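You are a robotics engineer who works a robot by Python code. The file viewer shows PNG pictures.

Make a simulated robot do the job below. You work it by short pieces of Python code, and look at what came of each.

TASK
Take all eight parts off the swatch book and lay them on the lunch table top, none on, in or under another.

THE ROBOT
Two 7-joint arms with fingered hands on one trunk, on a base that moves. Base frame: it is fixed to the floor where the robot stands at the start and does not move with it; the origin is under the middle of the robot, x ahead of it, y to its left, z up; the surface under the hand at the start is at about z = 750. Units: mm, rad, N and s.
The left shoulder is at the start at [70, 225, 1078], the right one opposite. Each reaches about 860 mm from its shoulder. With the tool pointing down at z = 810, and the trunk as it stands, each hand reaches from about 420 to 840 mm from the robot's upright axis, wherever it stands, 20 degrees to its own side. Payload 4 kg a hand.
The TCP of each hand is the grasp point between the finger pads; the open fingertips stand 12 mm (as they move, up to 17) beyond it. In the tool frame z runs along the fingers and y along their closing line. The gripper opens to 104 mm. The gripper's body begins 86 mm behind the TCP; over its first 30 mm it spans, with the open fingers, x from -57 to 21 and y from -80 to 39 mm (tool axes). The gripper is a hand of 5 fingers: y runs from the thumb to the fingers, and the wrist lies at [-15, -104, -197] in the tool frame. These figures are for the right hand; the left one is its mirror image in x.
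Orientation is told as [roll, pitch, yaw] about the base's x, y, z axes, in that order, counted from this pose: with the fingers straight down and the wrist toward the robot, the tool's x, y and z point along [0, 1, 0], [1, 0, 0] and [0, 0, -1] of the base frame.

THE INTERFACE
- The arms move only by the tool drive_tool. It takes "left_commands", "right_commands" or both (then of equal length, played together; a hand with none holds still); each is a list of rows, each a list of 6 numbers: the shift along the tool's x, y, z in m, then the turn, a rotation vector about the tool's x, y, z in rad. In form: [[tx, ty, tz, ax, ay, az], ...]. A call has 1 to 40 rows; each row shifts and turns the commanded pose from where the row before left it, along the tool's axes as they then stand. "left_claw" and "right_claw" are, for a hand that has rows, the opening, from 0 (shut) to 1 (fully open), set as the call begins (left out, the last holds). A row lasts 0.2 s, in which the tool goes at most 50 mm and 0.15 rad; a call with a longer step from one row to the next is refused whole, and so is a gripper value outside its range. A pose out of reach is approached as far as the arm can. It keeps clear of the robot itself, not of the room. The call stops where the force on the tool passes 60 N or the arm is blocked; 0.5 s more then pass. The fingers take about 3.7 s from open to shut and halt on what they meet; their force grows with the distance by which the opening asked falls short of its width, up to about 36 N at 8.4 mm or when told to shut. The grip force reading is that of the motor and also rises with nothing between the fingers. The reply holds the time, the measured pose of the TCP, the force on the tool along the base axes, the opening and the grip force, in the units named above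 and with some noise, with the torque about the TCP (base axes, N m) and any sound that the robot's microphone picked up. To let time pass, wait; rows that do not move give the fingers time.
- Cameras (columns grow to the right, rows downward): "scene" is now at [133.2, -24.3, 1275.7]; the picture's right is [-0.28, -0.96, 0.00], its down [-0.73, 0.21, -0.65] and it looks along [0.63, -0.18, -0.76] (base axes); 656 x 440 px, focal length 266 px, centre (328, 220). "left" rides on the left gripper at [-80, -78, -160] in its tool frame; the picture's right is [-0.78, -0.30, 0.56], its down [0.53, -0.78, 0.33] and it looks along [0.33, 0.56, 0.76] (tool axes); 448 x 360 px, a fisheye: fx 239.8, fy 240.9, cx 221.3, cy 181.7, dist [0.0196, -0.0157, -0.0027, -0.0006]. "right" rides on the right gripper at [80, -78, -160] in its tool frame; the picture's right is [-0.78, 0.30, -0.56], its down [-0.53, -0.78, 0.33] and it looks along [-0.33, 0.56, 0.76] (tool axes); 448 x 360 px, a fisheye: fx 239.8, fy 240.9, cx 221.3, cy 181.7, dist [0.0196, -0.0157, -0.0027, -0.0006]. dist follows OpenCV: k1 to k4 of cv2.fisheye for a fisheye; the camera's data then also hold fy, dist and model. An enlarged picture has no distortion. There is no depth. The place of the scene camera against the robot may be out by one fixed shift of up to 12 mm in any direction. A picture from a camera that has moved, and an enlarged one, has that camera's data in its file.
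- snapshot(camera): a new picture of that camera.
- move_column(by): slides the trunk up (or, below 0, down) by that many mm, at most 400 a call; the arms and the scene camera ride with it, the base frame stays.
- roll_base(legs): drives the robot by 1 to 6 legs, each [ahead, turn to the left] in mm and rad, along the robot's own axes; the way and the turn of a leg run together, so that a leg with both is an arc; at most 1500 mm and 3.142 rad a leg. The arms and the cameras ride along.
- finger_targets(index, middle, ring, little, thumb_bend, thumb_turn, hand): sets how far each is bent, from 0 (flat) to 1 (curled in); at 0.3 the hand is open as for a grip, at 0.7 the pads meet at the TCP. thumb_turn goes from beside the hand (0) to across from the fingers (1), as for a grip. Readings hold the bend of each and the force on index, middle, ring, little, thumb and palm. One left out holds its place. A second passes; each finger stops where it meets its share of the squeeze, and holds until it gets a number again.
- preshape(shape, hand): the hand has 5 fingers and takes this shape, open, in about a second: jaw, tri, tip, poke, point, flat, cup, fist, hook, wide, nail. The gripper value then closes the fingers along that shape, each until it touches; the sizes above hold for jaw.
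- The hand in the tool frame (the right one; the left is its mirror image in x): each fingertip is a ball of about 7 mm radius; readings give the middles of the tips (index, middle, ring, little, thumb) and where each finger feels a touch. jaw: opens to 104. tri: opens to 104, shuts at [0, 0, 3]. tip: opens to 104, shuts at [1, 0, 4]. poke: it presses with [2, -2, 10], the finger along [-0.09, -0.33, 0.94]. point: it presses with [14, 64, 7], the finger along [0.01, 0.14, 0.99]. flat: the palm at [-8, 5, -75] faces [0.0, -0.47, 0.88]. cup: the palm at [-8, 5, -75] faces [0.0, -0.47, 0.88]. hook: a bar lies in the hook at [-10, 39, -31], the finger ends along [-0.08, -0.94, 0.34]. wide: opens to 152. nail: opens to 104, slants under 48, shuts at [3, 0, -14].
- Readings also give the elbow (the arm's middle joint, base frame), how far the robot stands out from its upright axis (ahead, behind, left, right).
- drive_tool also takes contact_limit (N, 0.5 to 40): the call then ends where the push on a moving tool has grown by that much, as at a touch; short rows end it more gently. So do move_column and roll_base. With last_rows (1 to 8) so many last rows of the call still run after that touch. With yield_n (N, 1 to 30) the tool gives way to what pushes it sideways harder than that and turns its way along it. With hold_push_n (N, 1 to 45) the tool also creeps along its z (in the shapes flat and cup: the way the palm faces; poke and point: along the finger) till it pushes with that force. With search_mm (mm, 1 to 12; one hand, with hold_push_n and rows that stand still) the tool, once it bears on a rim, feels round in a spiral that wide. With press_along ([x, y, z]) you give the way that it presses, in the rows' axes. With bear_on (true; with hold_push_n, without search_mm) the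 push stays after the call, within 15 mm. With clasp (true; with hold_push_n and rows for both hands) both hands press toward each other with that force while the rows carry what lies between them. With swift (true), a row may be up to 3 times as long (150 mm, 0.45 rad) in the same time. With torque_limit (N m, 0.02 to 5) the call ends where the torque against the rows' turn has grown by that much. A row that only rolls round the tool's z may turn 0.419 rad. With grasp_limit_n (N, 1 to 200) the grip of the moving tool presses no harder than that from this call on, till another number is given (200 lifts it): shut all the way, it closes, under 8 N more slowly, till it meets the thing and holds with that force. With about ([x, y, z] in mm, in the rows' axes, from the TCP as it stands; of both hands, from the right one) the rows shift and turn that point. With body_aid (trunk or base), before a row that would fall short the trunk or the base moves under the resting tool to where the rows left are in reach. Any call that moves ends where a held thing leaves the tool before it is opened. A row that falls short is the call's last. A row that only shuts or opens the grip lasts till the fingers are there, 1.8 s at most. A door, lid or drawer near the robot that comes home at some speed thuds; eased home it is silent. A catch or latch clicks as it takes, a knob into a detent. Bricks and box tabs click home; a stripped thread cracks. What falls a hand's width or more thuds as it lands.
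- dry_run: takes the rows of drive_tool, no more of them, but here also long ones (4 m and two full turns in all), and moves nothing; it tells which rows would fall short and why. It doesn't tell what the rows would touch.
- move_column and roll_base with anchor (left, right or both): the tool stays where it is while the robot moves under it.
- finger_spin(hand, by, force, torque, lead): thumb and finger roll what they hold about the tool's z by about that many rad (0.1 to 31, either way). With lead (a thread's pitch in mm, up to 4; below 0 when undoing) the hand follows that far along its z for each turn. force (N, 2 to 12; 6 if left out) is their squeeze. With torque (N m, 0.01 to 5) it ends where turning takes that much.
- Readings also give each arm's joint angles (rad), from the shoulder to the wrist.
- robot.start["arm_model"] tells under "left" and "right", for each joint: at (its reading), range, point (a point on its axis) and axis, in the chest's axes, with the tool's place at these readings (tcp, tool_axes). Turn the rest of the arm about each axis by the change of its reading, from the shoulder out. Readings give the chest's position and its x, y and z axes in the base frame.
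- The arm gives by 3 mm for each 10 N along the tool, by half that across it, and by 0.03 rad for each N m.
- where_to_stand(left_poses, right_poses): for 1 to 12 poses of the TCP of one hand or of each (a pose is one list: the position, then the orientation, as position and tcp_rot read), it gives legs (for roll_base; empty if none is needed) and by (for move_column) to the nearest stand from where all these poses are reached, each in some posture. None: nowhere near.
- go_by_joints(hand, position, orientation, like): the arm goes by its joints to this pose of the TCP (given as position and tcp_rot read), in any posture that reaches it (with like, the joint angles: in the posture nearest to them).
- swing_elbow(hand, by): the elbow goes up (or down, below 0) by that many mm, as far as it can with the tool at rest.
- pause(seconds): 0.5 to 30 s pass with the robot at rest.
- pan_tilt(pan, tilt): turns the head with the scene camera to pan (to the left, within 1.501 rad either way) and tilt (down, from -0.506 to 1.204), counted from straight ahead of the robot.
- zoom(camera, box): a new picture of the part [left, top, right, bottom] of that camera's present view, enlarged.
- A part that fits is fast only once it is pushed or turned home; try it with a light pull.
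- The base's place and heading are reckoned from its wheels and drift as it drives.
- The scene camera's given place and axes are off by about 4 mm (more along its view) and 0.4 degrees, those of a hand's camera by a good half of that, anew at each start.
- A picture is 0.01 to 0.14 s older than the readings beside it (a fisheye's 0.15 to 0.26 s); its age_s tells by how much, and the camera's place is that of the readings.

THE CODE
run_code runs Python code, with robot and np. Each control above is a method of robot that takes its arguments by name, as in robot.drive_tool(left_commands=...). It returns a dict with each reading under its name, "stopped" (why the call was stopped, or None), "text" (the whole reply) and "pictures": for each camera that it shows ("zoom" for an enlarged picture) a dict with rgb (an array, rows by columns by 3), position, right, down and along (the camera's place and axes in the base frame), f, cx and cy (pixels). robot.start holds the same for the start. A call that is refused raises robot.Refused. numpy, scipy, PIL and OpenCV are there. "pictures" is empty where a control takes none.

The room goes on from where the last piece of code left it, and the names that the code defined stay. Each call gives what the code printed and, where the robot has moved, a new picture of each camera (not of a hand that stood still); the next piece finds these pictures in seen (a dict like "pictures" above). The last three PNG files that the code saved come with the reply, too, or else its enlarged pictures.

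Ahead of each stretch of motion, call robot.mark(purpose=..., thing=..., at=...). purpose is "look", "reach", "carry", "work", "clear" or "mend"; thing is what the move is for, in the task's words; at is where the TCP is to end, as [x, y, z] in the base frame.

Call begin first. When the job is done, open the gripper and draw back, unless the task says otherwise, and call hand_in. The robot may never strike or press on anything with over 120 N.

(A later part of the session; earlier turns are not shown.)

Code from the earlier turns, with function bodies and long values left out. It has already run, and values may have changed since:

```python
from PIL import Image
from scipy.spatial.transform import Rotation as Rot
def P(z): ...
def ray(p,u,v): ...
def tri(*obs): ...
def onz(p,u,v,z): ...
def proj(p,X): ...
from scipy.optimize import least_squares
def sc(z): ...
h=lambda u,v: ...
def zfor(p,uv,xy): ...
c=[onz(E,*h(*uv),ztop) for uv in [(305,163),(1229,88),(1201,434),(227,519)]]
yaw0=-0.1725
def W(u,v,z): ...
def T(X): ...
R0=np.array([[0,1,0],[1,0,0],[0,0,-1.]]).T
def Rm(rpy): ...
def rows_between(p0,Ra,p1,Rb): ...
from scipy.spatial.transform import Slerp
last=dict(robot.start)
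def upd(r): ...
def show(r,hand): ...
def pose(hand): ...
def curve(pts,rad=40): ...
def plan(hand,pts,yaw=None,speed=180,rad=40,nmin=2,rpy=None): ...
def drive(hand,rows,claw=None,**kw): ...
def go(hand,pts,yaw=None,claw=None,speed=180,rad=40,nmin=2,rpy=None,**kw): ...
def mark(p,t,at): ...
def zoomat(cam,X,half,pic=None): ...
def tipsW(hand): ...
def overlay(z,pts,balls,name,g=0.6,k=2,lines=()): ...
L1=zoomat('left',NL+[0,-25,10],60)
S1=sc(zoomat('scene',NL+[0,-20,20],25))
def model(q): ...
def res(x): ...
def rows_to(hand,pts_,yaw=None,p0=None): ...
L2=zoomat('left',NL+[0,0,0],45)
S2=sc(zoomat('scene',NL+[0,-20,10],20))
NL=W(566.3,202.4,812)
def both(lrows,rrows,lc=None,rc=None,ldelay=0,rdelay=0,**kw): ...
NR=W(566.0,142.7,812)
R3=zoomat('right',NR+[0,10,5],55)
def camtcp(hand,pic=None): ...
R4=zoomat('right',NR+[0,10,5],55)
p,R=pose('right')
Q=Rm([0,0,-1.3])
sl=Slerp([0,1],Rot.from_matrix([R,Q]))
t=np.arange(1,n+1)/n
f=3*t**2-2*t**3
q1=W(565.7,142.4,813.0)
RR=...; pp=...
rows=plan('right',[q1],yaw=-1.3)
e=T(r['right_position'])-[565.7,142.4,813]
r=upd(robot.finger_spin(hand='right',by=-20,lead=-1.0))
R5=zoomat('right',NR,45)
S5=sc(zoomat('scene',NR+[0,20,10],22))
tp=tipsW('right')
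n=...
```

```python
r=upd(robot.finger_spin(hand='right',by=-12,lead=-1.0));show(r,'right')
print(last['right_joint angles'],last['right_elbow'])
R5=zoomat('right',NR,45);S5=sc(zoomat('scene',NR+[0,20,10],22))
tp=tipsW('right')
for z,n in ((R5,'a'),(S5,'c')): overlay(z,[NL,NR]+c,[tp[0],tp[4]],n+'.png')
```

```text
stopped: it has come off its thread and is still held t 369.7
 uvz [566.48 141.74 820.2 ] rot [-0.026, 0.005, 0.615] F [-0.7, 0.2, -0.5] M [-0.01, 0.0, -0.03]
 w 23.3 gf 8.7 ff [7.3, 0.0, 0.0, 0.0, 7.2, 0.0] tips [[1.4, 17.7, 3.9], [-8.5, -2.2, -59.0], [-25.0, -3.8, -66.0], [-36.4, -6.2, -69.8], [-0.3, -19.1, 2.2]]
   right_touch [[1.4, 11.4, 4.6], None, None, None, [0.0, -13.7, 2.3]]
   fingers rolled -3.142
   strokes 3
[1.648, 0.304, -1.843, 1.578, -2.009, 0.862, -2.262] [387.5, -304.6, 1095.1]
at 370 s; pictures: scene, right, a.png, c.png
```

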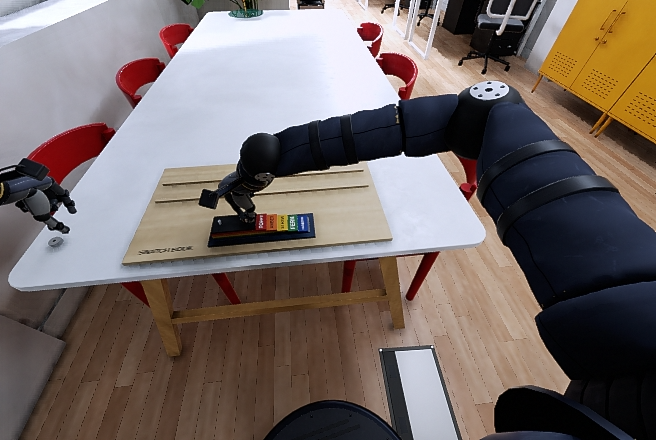

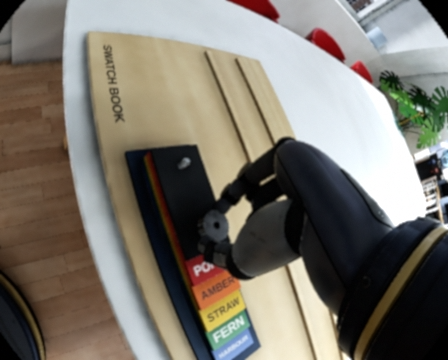

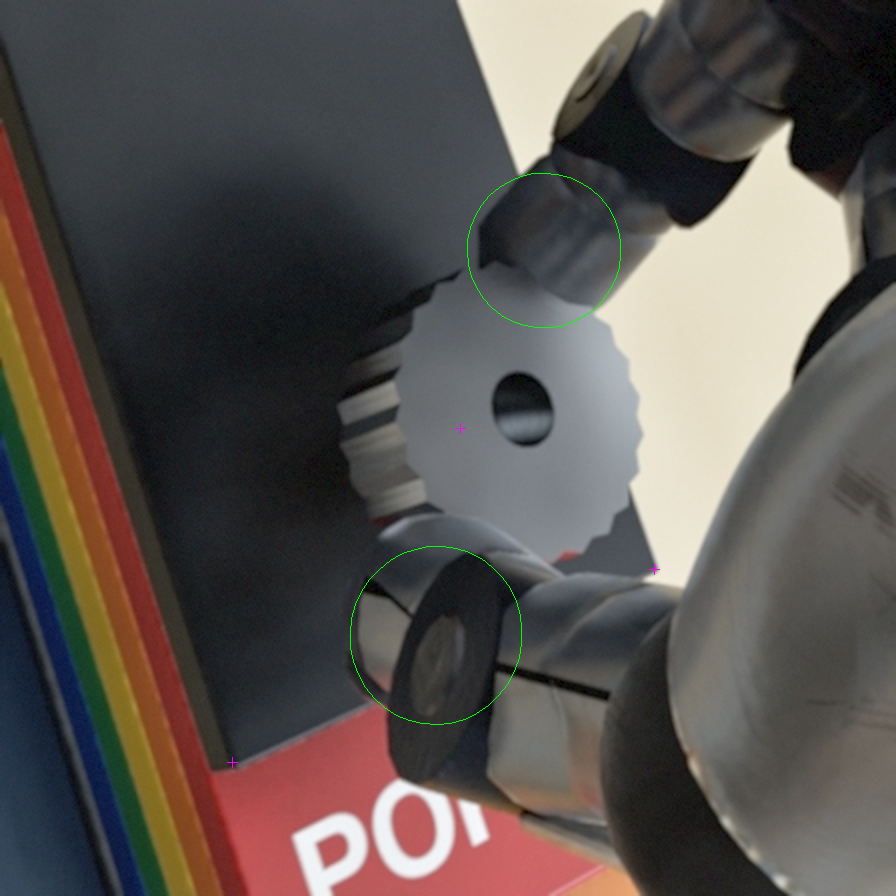

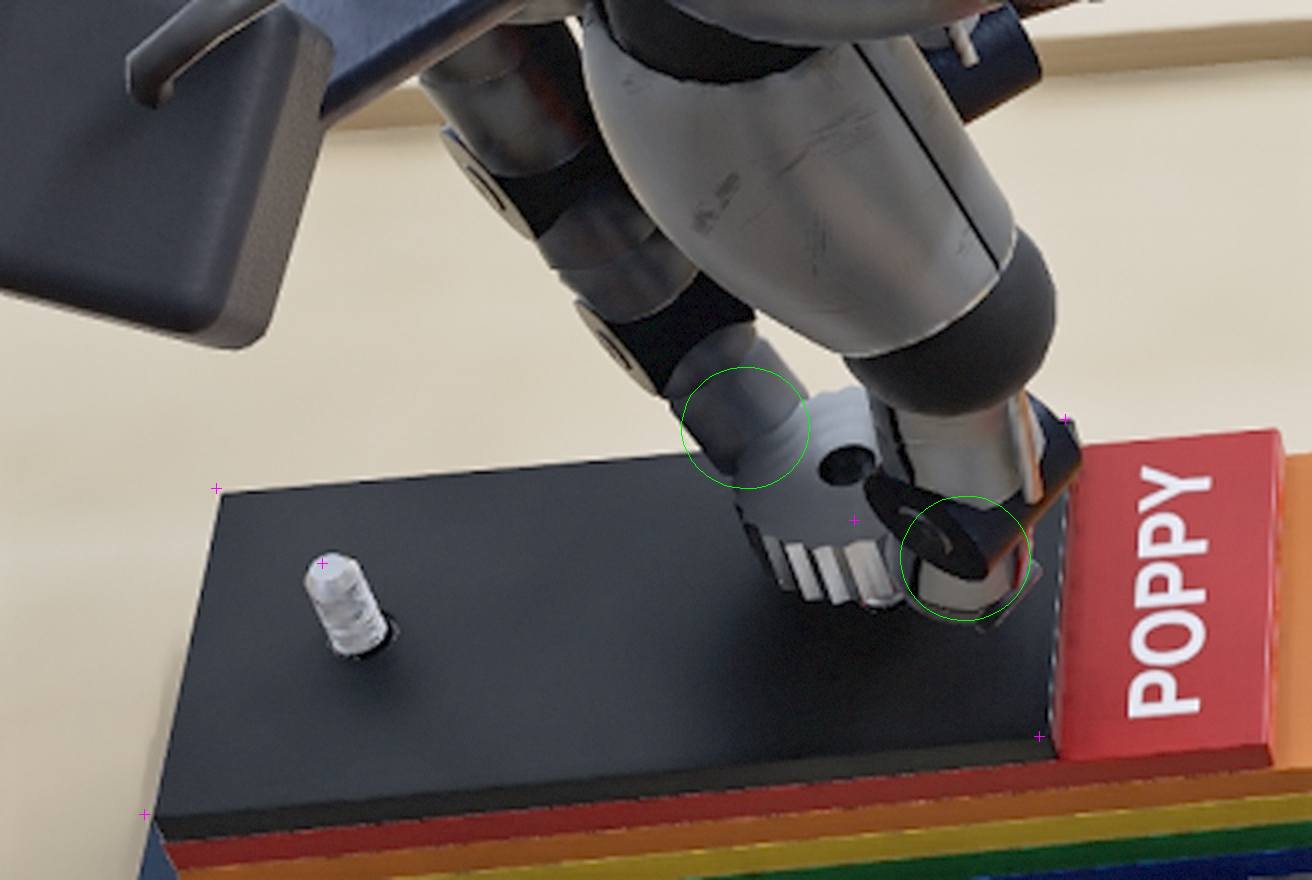

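```python
p,R=pose('right')
tgt=W(765,-234,762)
rrows=plan('right',[p+[0,0,55],tgt+[0,0,80],tgt+[0,0,10]],yaw=-0.17,rad=[(30,70),(70,50)],speed=170)
d=robot.dry_run(right_commands=rrows);print(len(rrows),d['text'])
assert 'every row is in reach' in d['text']
mark('reach','black cover of the swatch book',W(565.5,171.5,802))
r=upd(robot.preshape(shape='tri',hand='left'));show(r,'left')
hov=W(565.5,171.5,822)
lrows=plan('left',[hov+[0,0,45],hov],yaw=yaw0,rad=[(90,35)])
mark('carry','right thumb nut to the lunch table top',tgt)
r=both(lrows,rrows,lc=64/104,ldelay=max(10,len(rrows)-len(lrows)),grasp_limit_n=10)
L5=zoomat('left',W(565.5,171.5,805),70);S5=sc(zoomat('scene',W(565.5,160,810),24))
tp=tipsW('left')
for z,n in ((L5,'a'),(S5,'c')): overlay(z,[NL,NR]+c,[tp[0],tp[1],tp[4]],n+'.png')
print(camtcp('left'))
```

```text
23 every row is in reach
right fingertips at the last pose, as now bent (base frame): [[728.0, -363.0, 768.0], [708.0, -370.0, 831.0], [703.0, -386.0, 838.0], [699.0, -397.0, 842.0], [693.0, -358.0, 770.0]]
stopped: None t 370.6
 uvz [567.94 501.53 848.8 ] rot [-0.002, -0.001, 0.044] F [0.5, 0.5, -0.5] M [-0.01, 0.0, -0.03]
 w 97.6 gf 0.1 ff [0.1, 0.0, 0.0, 0.1, 0.0, 0.0] tips [[-8.2, 59.6, 2.5], [8.2, 54.1, 5.4], [24.8, -7.4, -56.0], [36.5, -8.2, -61.9], [-0.2, -59.0, 1.6]]
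   right_touch [[0.9, 11.5, 3.7], None, None, None, [0.2, -12.8, 2.8]]
stopped: None t 375.9
 uvz [566.93 171.76 823.9 ] rot [0.002, 0.002, -0.171] F [0.1, 0.6, -0.3] M [-0.01, 0.02, -0.05]
 w 64.7 gf 0.1 ff [0.0, 0.1, 0.1, 0.0, 0.1, 0.0] tips [[-9.2, 38.6, 4.6], [9.5, 40.0, 3.8], [24.5, -6.3, -53.9], [37.2, -9.0, -62.3], [-0.2, -39.8, 2.7]]
   right_touch [[0.5, 12.0, 3.4], None, None, None, [-0.3, -13.7, 3.1]]
   left joints allow a turn about the tool's z of [2.618, -2.618]
   right joints allow a turn about the tool's z of [1.396, -0.175]
stopped: None t 375.9
 uvz [ 762.72 -235.38  771.1 ] rot [0.003, 0.003, -0.174] F [0.5, 0.4, -0.4] M [-0.04, 0.0, 0.02]
 w 20.7 gf 10.4 ff [8.8, 0.0, 0.1, 0.0, 8.8, 0.0] tips [[-0.2, 15.7, 3.9], [-8.5, -2.2, -59.0], [-27.0, -2.9, -65.3], [-36.4, -6.2, -69.8], [-0.9, -19.4, 1.8]]
   right_touch [[0.5, 12.0, 3.4], None, None, None, [-0.3, -13.7, 3.1]]
   left joints allow a turn about the tool's z of [2.618, -2.618]
   right joints allow a turn about the tool's z of [1.396, -0.175]
[566.52 171.31 823.8 ]
at 376 s; pictures: scene, right, left, a.png, c.png
```

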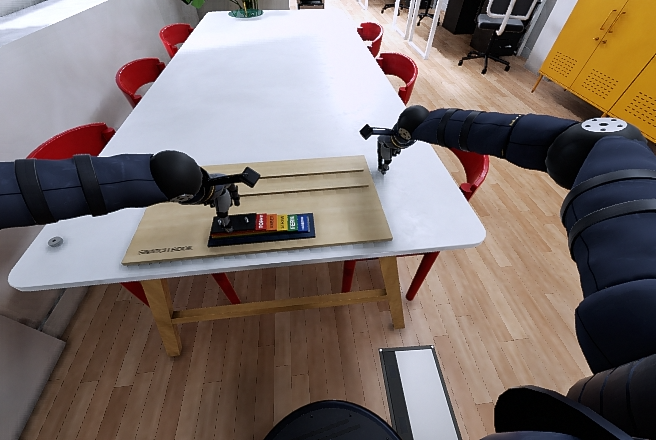

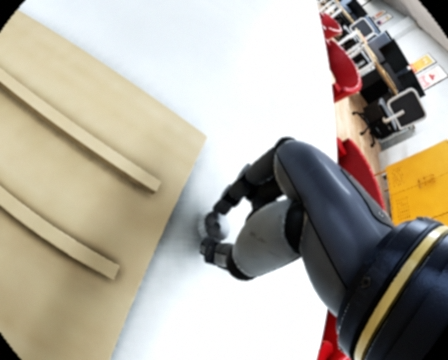

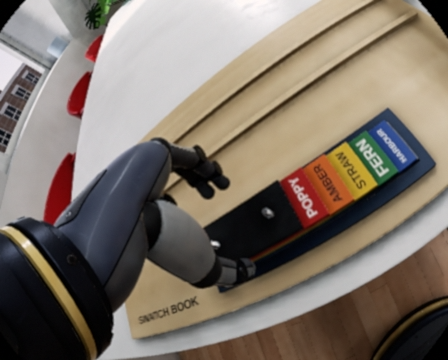

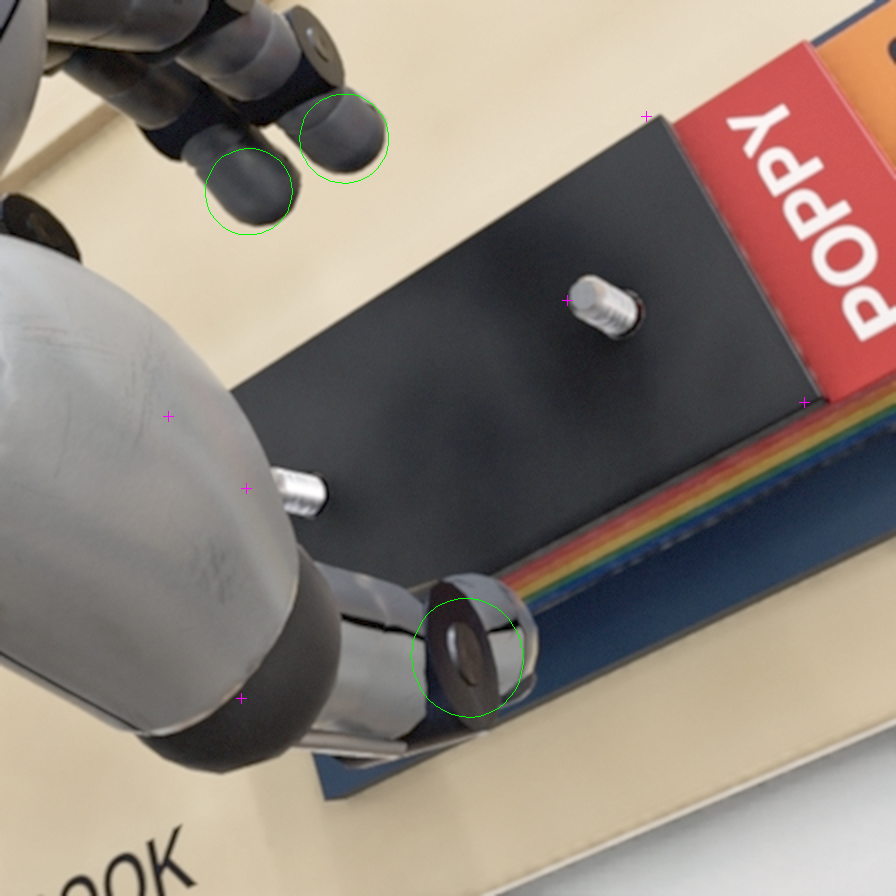

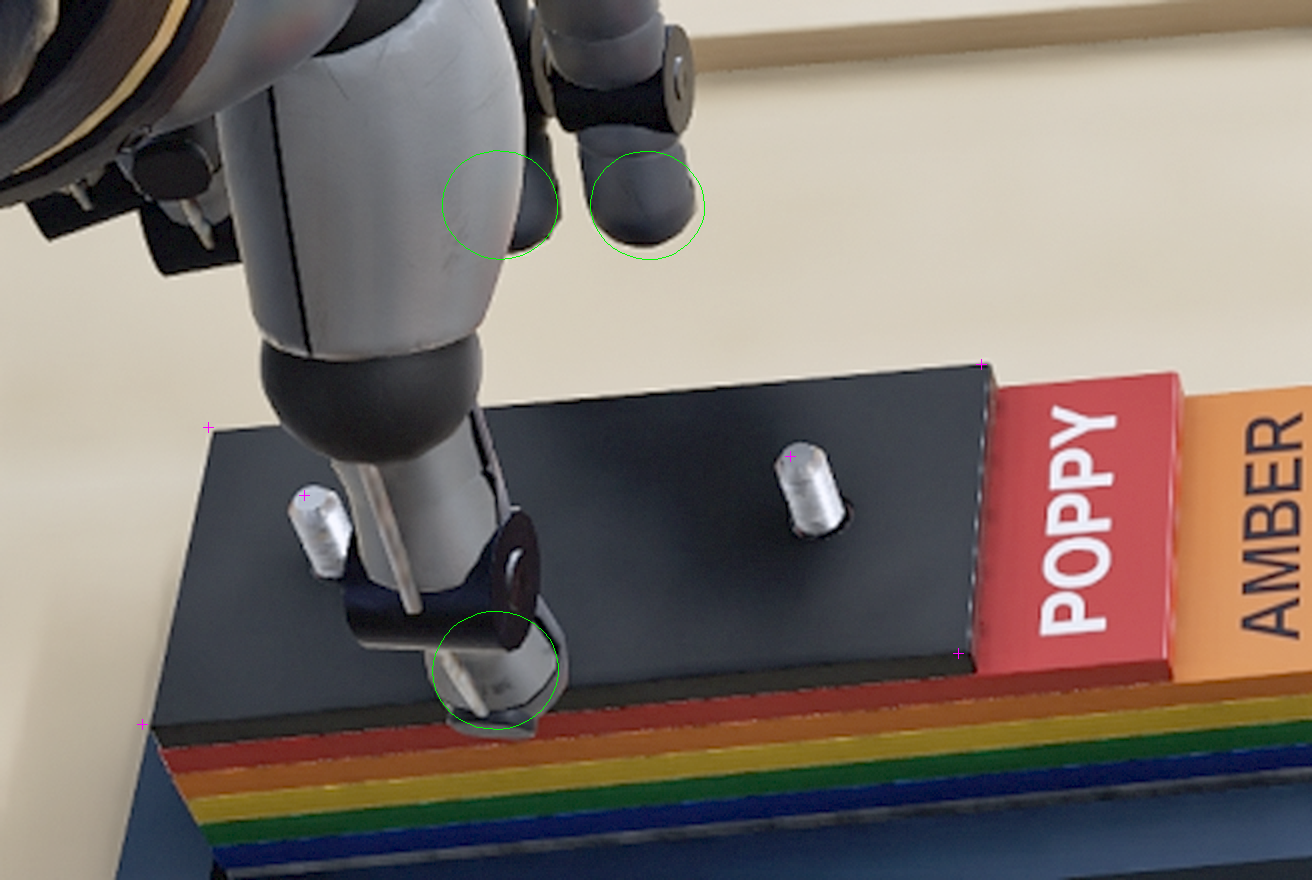

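```python
r=drive('right',[[0,0,0.003,0,0,0]]+[[0,0,0.0015,0,0,0]]*9,contact_limit=2)
print(T(r['left_position']),camtcp('left'))
if r['stopped'] and r['right_position'][2]<766:
    p,R=pose('right');rwait=W(720,-180,840)
    mark('clear','right thumb nut',rwait)
    r=drive('right',[[0]*6],claw=40/104);print(T(r['left_position']),camtcp('left'))
    r=go('right',[p+[0,0,60],rwait],rad=[(35,50)]);print(T(r['left_position']),camtcp('left'))
S4=zoomat('scene',tgt,25)
```

```text
stopped: stopped in row 8 (right hand): the force on the tool changed by as much as was asked; the commanded pose now lies on the row's line, as far along as the tool got t 378.0
 uvz [ 762.32 -234.23  763.1 ] rot [0.003, 0.003, -0.174] F [-0.4, 0.1, 0.9] M [0.01, -0.03, -0.01]
 w 20.7 gf 10.5 ff [9.7, 0.1, 0.0, 0.1, 9.0, 0.0] tips [[-0.2, 15.7, 3.9], [-8.5, -2.2, -59.0], [-27.0, -2.9, -65.3], [-36.4, -6.2, -69.8], [-0.9, -19.4, 1.8]]
   right_touch [[0.5, 12.1, 4.2], None, None, None, [-1.3, -14.2, 3.3]]
   right joints allow a turn about the tool's z of [1.396, -0.175]
   stopped in row 8 (right hand) the force on the tool changed by as much as was asked; the commanded pose now lies on the row's line, as far along as the tool got
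[566.72 171.82 824.1 ] [566.51 171.46 824.06]
stopped: None t 379.5
 uvz [ 762.42 -234.21  762.9 ] rot [0.003, 0.003, -0.174] F [0.7, 0.0, -0.8] M [-0.01, 0.0, 0.01]
 w 40.8 gf 0.1 ff [0.4, 0.1, 0.0, 0.0, 0.0, 0.1] tips [[-0.8, 27.1, 4.1], [-8.4, -4.0, -47.4], [-24.7, -7.2, -57.4], [-37.0, -7.9, -64.5], [0.1, -27.9, 3.0]]
   left_mean force [0.24, 0.08, -0.04]
   right_mean force [0.09, 0.09, 0.49]
   right joints allow a turn about the tool's z of [1.396, -0.175]
[566.83 171.74 824.2 ] [566.61 171.48 824.16]
stopped: None t 381.0
 uvz [ 720.33 -180.84  838.1 ] rot [0.003, 0.003, -0.176] F [0.6, 0.2, 0.8] M [0.02, -0.01, 0.0]
 w 40.7 gf 0.0 ff [0.0, 0.0, 0.0, 0.0, 0.1, 0.0] tips [[-0.8, 27.1, 4.1], [-8.4, -4.0, -47.4], [-24.9, -8.0, -54.5], [-36.5, -9.2, -61.8], [0.1, -27.9, 3.0]]
   right joints allow a turn about the tool's z of [1.745, -0.349]
[566.83 171.74 824.2 ] [566.52 171.36 824.16]
at 381 s; pictures: scene, right, 152_zoom.png
```

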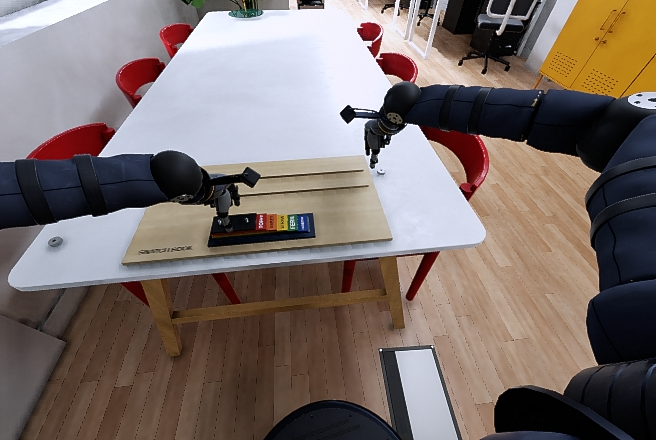

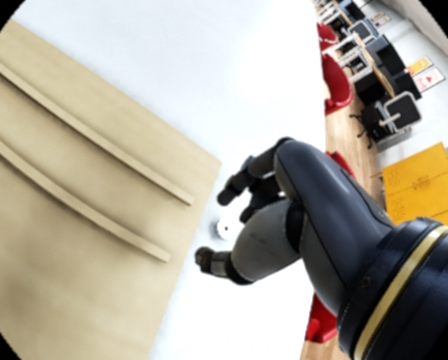

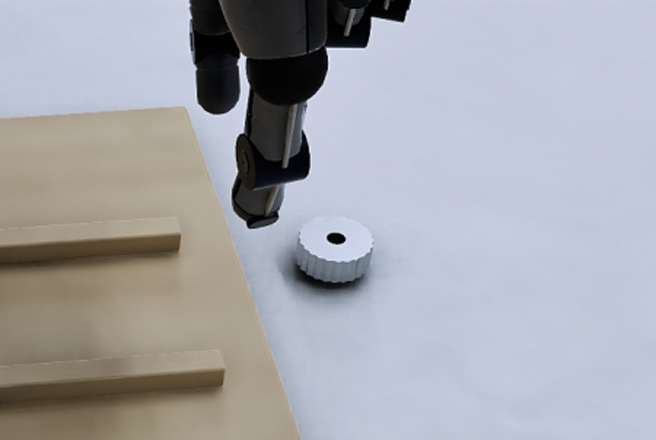

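```python
import os,glob,json
fs=sorted(glob.glob('*.png'));print([f for f in fs if 'zoom' not in f and 'scene' not in f])
for f in fs:
    if 'left' in f or 'right' in f:
        im=Image.open(f);print(f,str(im.info)[:110])
```

```text
['a.png', 'b.png', 'c.png']
at 381 s; pictures: none, as the robot has not moved
```

```python
from scipy.ndimage import map_coordinates,gaussian_filter
print(fs[:5])
# stack frame: origin = top of cover, middle between posts; axes U,V,Z
LEN=[100,124,148,172,196,220]
def unproj_err(p,X,uv): return proj(p,X)-np.array(uv)
def pnp(p,ob,fit_yaw=False):
    # returns TCP (nominal camera mount) in the stack frame
    A=np.array([p['right'],p['down'],p['along']]).T
    def rs(x):
        r=[];a=x[3]
        for X,uv in ob:
            Xw=W(X[0]*np.cos(a)-X[1]*np.sin(a),X[0]*np.sin(a)+X[1]*np.cos(a),X[2])+W(*x[:3])
            r+=list(proj(p,Xw)-np.array(h(*uv))-0.5)
        return np.r_[r,x[3]/0.02]
    s=least_squares(rs,[566,172,799,0],x_scale=[1,1,1,.01]);return s.x,s.fun
def tcp_of(p,hand):
    sg=1 if hand=='right' else -1
    B=np.array([[-0.7766,0.2966*sg,-0.5558*sg],[-0.5345*sg,-0.7771,0.3323],[-0.3335*sg,0.5553,0.7618]]).T
    A=np.array([p['right'],p['down'],p['along']]).T
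    Rt=A@np.linalg.inv(B)
    return T(p['position']-Rt@[80*sg,-78,-160]),Rot.from_matrix(Rt@R0.T).as_euler('xyz')
np.set_printoptions(precision=3)
hw=24.8
for nm,p,hand,ob in [('L1',L1,'left',[((0,30,13),(309,550.5)),((0,-30,13),(700.5,327)),((hw,49.8,0),(185,480)),((hw,-49.8,0),(767,127)),((-hw,49.8,0),(309,793))]),
 ('L5',L5,'left',[((0,-30,13),(585,296)),((hw,-49.8,0),(660,114)),((-hw,-49.8,0),(820,397))]),
 ('R3',R3,'right',[((0,30,13),(70,191)),((0,-30,13),(526,458)),((hw,-49.8,0),(662,379))]),
 ('R4',R4,'right',[((0,30,13),(18,150)),((0,-30,13),(515,455)),((hw,-49.8,0),(650,374))])]:
    x,f=pnp(p,ob);t,e=tcp_of(p,hand);print(nm,'stack',x,'tcp',t,e,'rel',t-x[:3],f)
for nm,p,hand,uv,X in [('L2',L2,'left',(451,447),(0,30,13)),('R4',R4,'right',(515,455),(0,-30,13))]:
    t,e=tcp_of(p,hand)
    for dz in (9.5,10.5,11.5,12.5,13.5):
        q=T(onz(p,*(np.array(h(*uv))+0.5),t[2]-dz+13));print(nm,dz,t-(q-X))
```

```text
['a.png', 'b.png', 'c.png']
L1 stack [568.228 172.773 795.255   0.011] tcp [568.131 203.33  847.231] [ 0.003 -0.001 -0.169] rel [-0.098 30.557 51.975] [ 0.834  0.118  0.189 -0.777  1.636  0.93  -0.181 -0.071 -2.325 -0.011  0.525]
L5 stack [567.074 171.396 794.552   0.009] tcp [566.802 171.189 823.881] [ 0.002  0.001 -0.173] rel [-0.272 -0.206 29.329] [-0.458 -1.017  0.064  0.788  0.378  0.277  0.471]
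R3 stack [566.885 171.083 795.929   0.002] tcp [566.357 140.449 831.262] [ 0.001  0.002 -0.169] rel [ -0.528 -30.634  35.333] [-0.085 -0.038  0.385 -0.15  -0.334  0.22   0.09 ]
R4 stack [567.012 172.511 798.713  -0.001] tcp [566.918 142.586 810.06 ] [ 0.     0.002 -0.169] rel [ -0.094 -29.925  11.347] [-0.087 -0.129  0.716  0.008 -0.716  0.157 -0.029]
L2 9.5 [ 1.179 31.759  9.5  ]
L2 10.5 [ 0.691 31.257 10.5  ]
L2 11.5 [ 0.203 30.755 11.5  ]
L2 12.5 [-0.286 30.252 12.5  ]
L2 13.5 [-0.774 29.75  13.5  ]
R4 9.5 [  0.894 -31.007   9.5  ]
R4 10.5 [  0.403 -30.506  10.5  ]
R4 11.5 [ -0.088 -30.004  11.5  ]
R4 12.5 [ -0.58  -29.502  12.5  ]
R4 13.5 [ -1.071 -29.     13.5  ]
at 381 s; pictures: none, as the robot has not moved
```

```python
def t2(a,uva,b,uvb):
    x,e=tri((a,*(np.array(h(*uva))+.5)),(b,*(np.array(h(*uvb))+.5)));return np.r_[T(x),e[0]]
for nm,a,b,F in [('1',L1,S1,dict(post=((309,550.5),(542,627)),postR=((700.5,327),(1009,587)),cfr=((767,127),(1190,501)),joint=((75,187),(544,157)),tip=((105,300),(503,284)),tjoint=((247,758),(428,562)))),
 ('2',L2,S2,dict(post=((451,447),(479,608)),joint=((358,45),(583,287)),tjoint=((572,770),(468,752)))),
 ('5',L5,S5,dict(post=((585,296),(802,456)),cfr=((660,114),(988,364)),cnr=((820,397),(967,652)),joint=((315,45),(680,75)),tip=((345,131),(640.5,191)),tjoint=((463,655),(516,577))))]:
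    P0=t2(a,F['post'][0],b,F['post'][1])
    for k,(ua,ub) in F.items():
        x=t2(a,ua,b,ub);print(nm,k,x,x[:3]-P0[:3])
```

```text
1 post [566.956 202.167 811.106   0.322] [0. 0. 0.]
1 postR [567.323 142.611 810.944   0.007] [  0.367 -59.556  -0.162]
1 cfr [592.086 123.195 798.113   0.019] [ 25.13  -78.971 -12.993]
1 joint [602.159 192.433 861.18    0.049] [35.203 -9.734 50.074]
1 tip [597.01  201.875 844.458   0.038] [30.054 -0.292 33.352]
1 tjoint [531.237 194.555 863.517   0.105] [-35.718  -7.611  52.411]
2 post [563.92  201.235 814.372   0.044] [0. 0. 0.]
2 joint [588.484 187.582 835.028   0.576] [ 24.564 -13.654  20.655]
2 tjoint [530.88  192.697 829.952   0.024] [-33.041  -8.538  15.58 ]
5 post [564.55  140.25  813.204   0.464] [0. 0. 0.]
5 cfr [588.245 120.903 802.312   0.463] [ 23.694 -19.347 -10.893]
5 cnr [541.135 120.947 800.357   0.484] [-23.415 -19.303 -12.847]
5 joint [609.197 153.859 837.732   0.398] [44.646 13.609 24.528]
5 tip [605.658 162.162 820.933   0.928] [41.107 21.912  7.728]
5 tjoint [522.642 162.226 842.084   0.638] [-41.908  21.976  28.88 ]
at 381 s; pictures: none, as the robot has not moved
```

```python
np.set_printoptions(precision=2)
def rel(hand,d,n,yaw=0):
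    R=pose(hand)[1];t=np.arange(n+1)/n;f=np.diff(3*t**2-2*t**3);v=R.T@W(*d)/1000
    return [[float(x) for x in v*fi]+[0,0,float(-yaw*fi)] for fi in f]
def look(hand,X,half=60,sh=24):
    a=zoomat(hand,X,half);b=sc(zoomat('scene',X,sh))
    for z,n in ((a,'a'),(b,'c')): overlay(z,[],[],n+'.png')
    print('camtcp',tcp_of(a,hand)[0]);return a,b
mark('reach','black cover of the swatch book',W(565.8,171.2,802.7))
r=drive('left',rel('left',(-0.8,-0.4,-21.3),5),claw=58/104);print(camtcp('left'))
r=drive('left',[[0]*6]*3,claw=0,grasp_limit_n=4)
L6,S6=look('left',W(565.5,165,800))
```

```text
stopped: None t 382.2
 uvz [565.58 171.93 802.1 ] rot [0.002, 0.002, -0.171] F [0.1, 0.6, -0.6] M [0.0, -0.01, 0.0]
 w 58.2 gf 0.1 ff [0.1, 0.0, 0.0, 0.1, 0.1, 0.0] tips [[-9.1, 35.6, 4.2], [8.7, 36.4, 3.3], [24.5, -6.3, -53.9], [36.3, -8.1, -62.2], [0.3, -35.9, 2.3]]
   left joints allow a turn about the tool's z of [2.618, -2.618]
[566.59 173.25 802.  ]
stopped: None t 383.8
 uvz [565.47 172.01 802.6 ] rot [0.002, 0.0, -0.171] F [0.5, -0.9, -0.3] M [0.0, 0.0, 0.0]
 w 44.5 gf 3.5 ff [2.0, 1.7, 0.1, 0.1, 3.8, 0.0] tips [[-9.2, 28.8, 3.6], [9.8, 28.6, 3.2], [24.7, -7.7, -61.8], [36.3, -8.0, -66.9], [-0.7, -31.3, 2.6]]
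   left_mean force [-0.05, 0.05, 0.0]
   left_touch [[-9.2, 24.5, 3.9], [8.9, 24.4, 3.5], None, None, [-0.7, -26.4, 3.7]]
   right_mean force [0.25, -0.14, -0.02]
   left joints allow a turn about the tool's z of [2.618, -2.618]
camtcp [566.78 173.18 802.63]
at 384 s; pictures: scene, left, a.png, c.png
```

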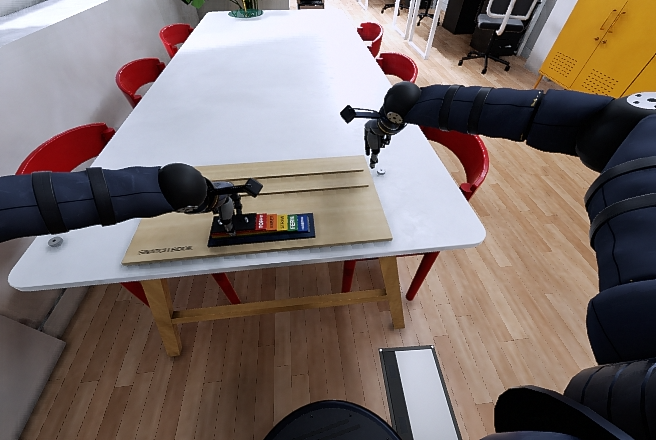

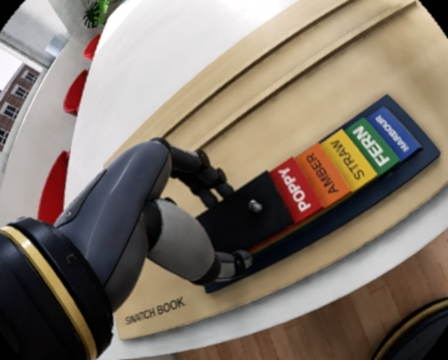

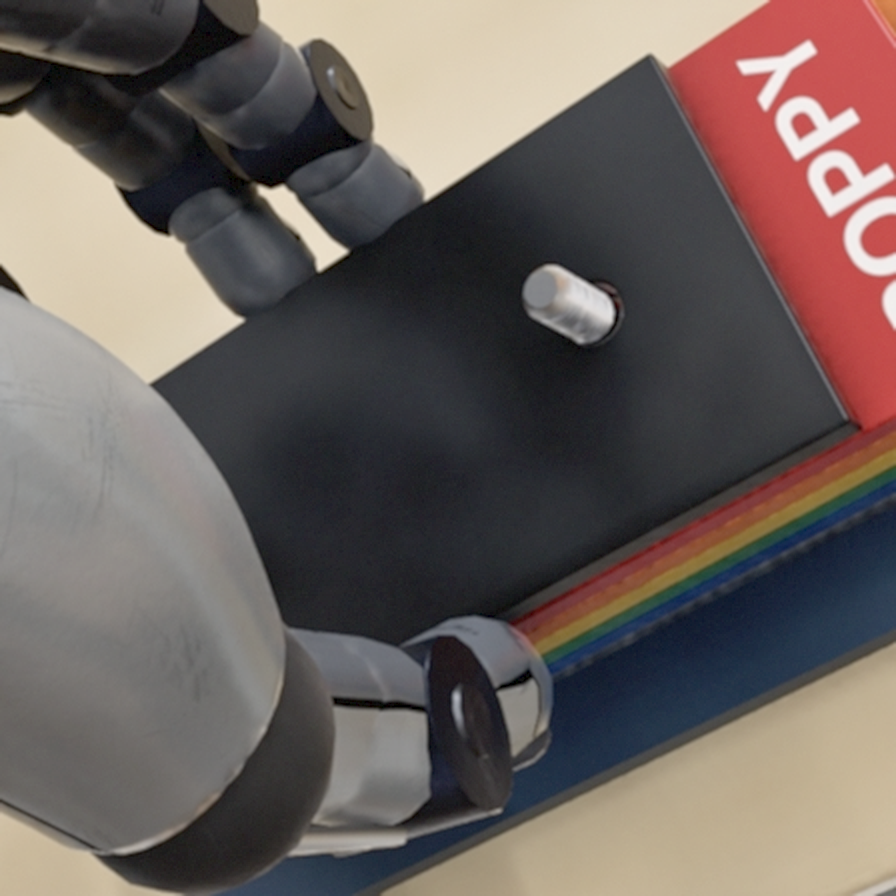

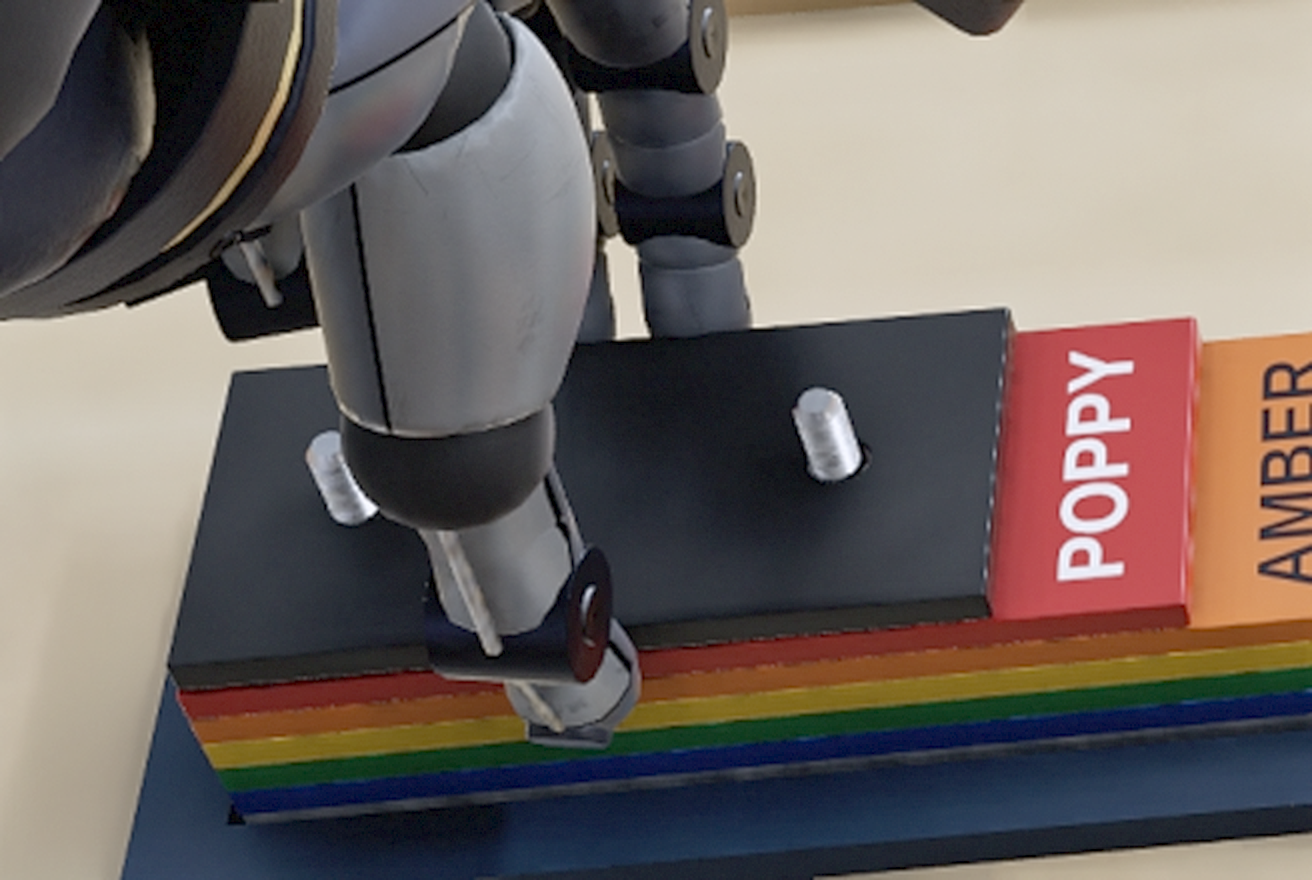

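```python
ctgt=W(610,497,757)
mark('carry','black cover to the lunch table top',ctgt)
r=drive('left',rel('left',(0,0,8),4));print(camtcp('left'))
L7,S7=look('left',W(565.5,165,800))
```

```text
stopped: None t 385.0
 uvz [567.41 171.94 811.2 ] rot [0.002, 0.0, -0.171] F [-0.3, 0.5, -0.2] M [-0.03, 0.0, -0.01]
 w 44.4 gf 3.9 ff [2.1, 1.7, 0.1, 0.0, 4.0, 0.0] tips [[-9.2, 28.8, 3.6], [9.8, 28.6, 3.2], [24.4, -5.8, -61.5], [35.8, -7.1, -68.3], [-0.7, -31.3, 2.6]]
   left_touch [[-8.6, 24.3, 4.1], [9.1, 22.9, 3.5], None, None, [0.1, -27.2, 2.8]]
   left joints allow a turn about the tool's z of [2.618, -2.618]
[566.98 171.64 811.66]
camtcp [566.9  171.69 811.63]
at 385 s; pictures: scene, left, a.png, c.png
```

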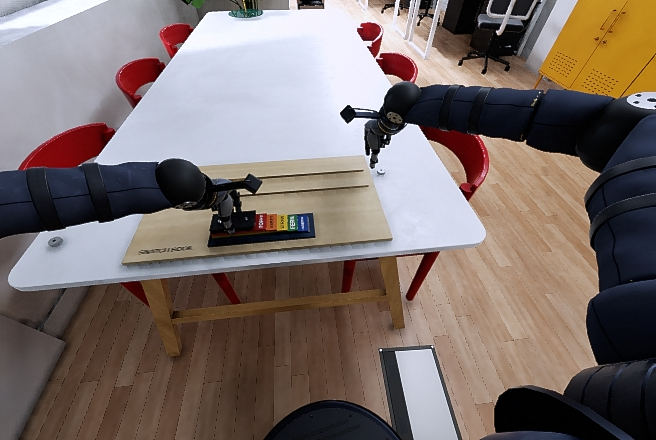

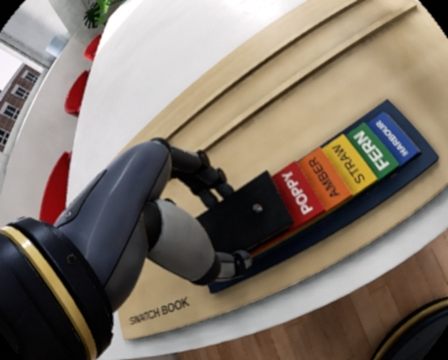

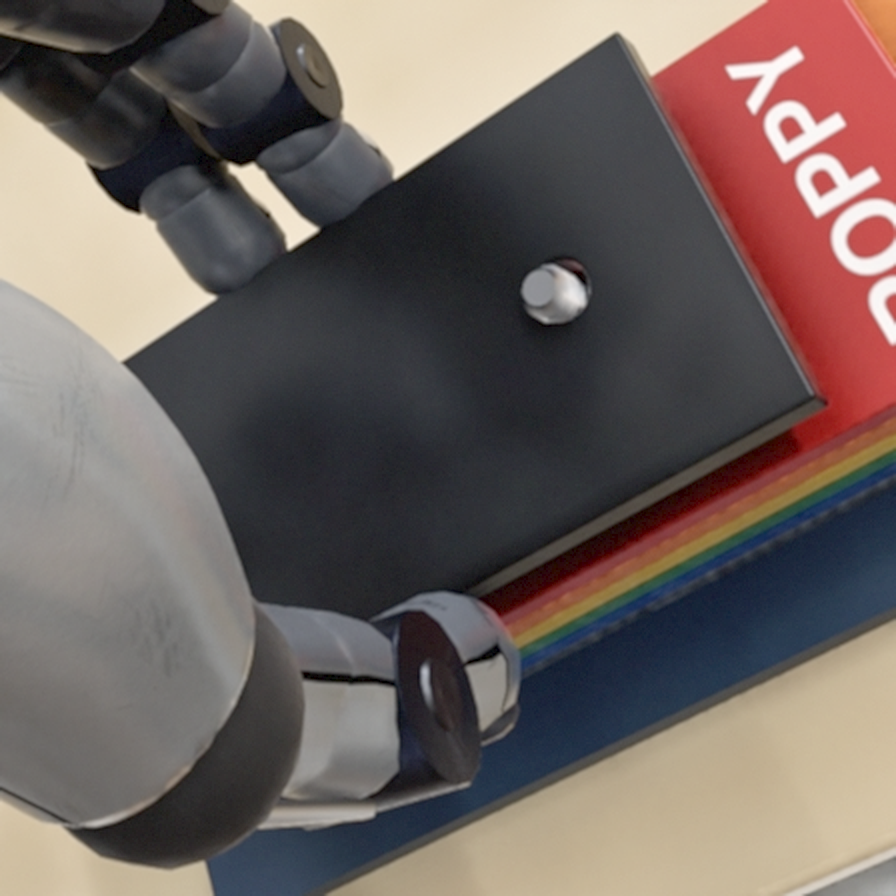

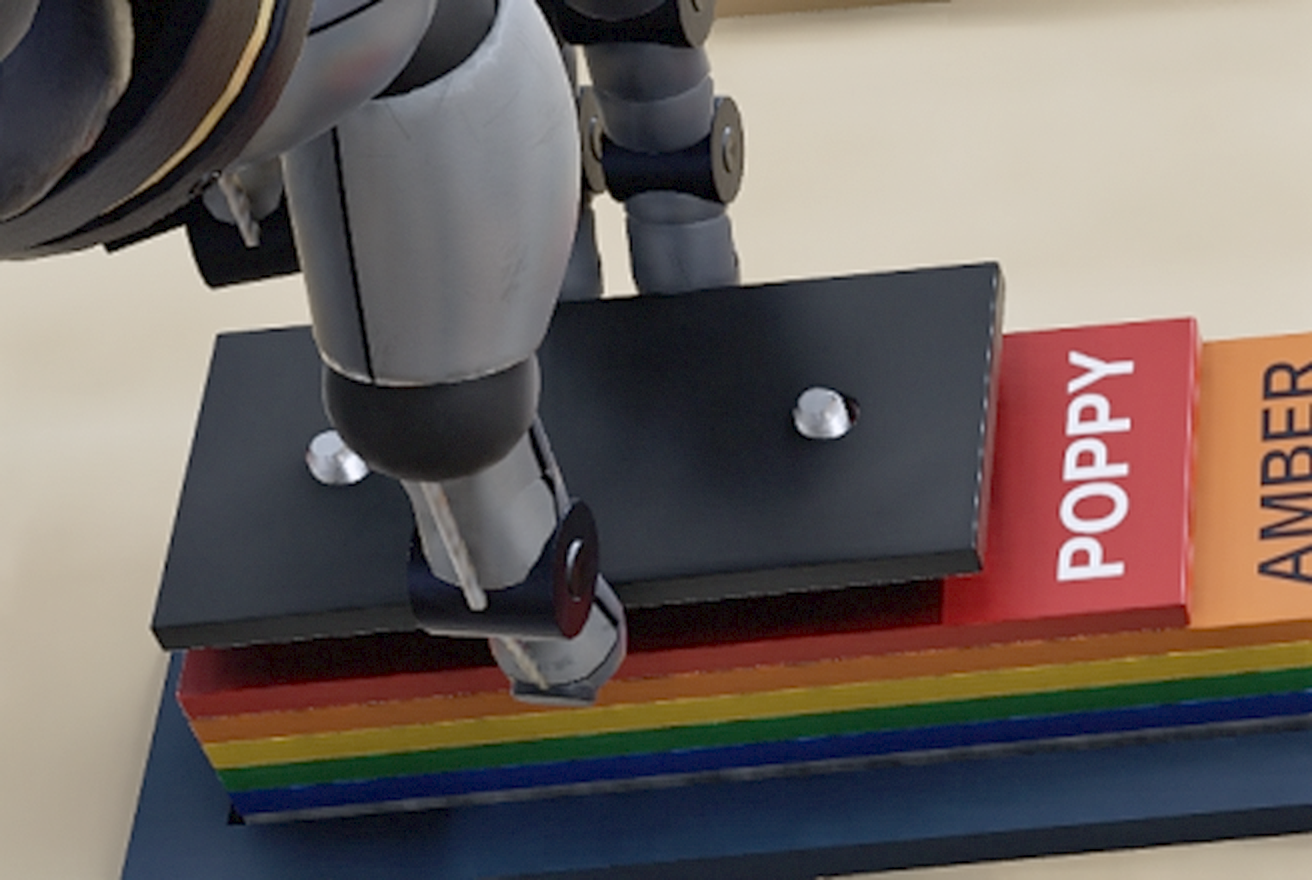

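```python
def carry(hand,tgt,straight,top,speed=160,**kw):
    p,R=pose(hand);up=np.array([p[0],p[1],top])
    rows=plan(hand,[up,np.array([tgt[0],tgt[1],top-25]),tgt+[0,0,8]],yaw=yaw0,rad=[(top-p[2]-straight,70),(60,40)],speed=speed)
    d=robot.dry_run(**{hand+'_commands':rows});assert 'every row is in reach' in d['text'],d['text']
    return drive(hand,rows,**kw)
def setdown(hand): return drive(hand,[[0,0,0.002,0,0,0]]*2+[[0,0,0.0012,0,0,0]]*8,contact_limit=2)
ctgt=W(610,497,760)
r=carry('left',ctgt,16,855)
if r['stopped'] is None and r['left_grip_width']>40: r=setdown('left')
a,b=look('left',pose('left')[0],80,35)
```

```text
stopped: None t 389.2
 uvz [609.48 495.57 765.8 ] rot [0.002, 0.0, -0.171] F [0.3, -1.1, -0.4] M [-0.01, -0.01, 0.01]
 w 44.8 gf 4.0 ff [2.3, 1.8, 0.1, 0.0, 4.2, 0.0] tips [[-9.2, 28.8, 3.6], [9.8, 28.6, 3.2], [24.4, -5.8, -61.5], [35.8, -7.1, -68.3], [-1.6, -32.1, 2.7]]
   left_touch [[-8.9, 24.1, 4.2], [9.1, 24.4, 3.7], None, None, [-0.6, -26.9, 3.3]]
   left joints allow a turn about the tool's z of [0.873, -1.92]
stopped: stopped in row 5 (left hand): the force on the tool changed by as much as was asked; the commanded pose now lies on the row's line, as far along as the tool got t 390.7
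 uvz [608.26 496.17 762.7 ] rot [0.002, 0.0, -0.171] F [1.0, -0.3, 1.3] M [-0.03, -0.04, -0.02]
 w 44.8 gf 4.1 ff [3.2, 2.0, 0.0, 0.1, 4.1, 0.1] tips [[-9.2, 28.8, 3.6], [9.8, 28.6, 3.2], [24.4, -5.8, -61.5], [35.8, -7.1, -68.3], [-1.6, -32.1, 2.7]]
   left_touch [[-9.5, 25.6, 7.8], [8.9, 23.8, 3.8], None, None, [-0.6, -25.5, 2.8]]
   left joints allow a turn about the tool's z of [0.873, 0.0]
   stopped in row 5 (left hand) the force on the tool changed by as much as was asked; the commanded pose now lies on the row's line, as far along as the tool got
camtcp [608.29 496.19 762.92]
at 391 s; pictures: scene, left, a.png, c.png
```

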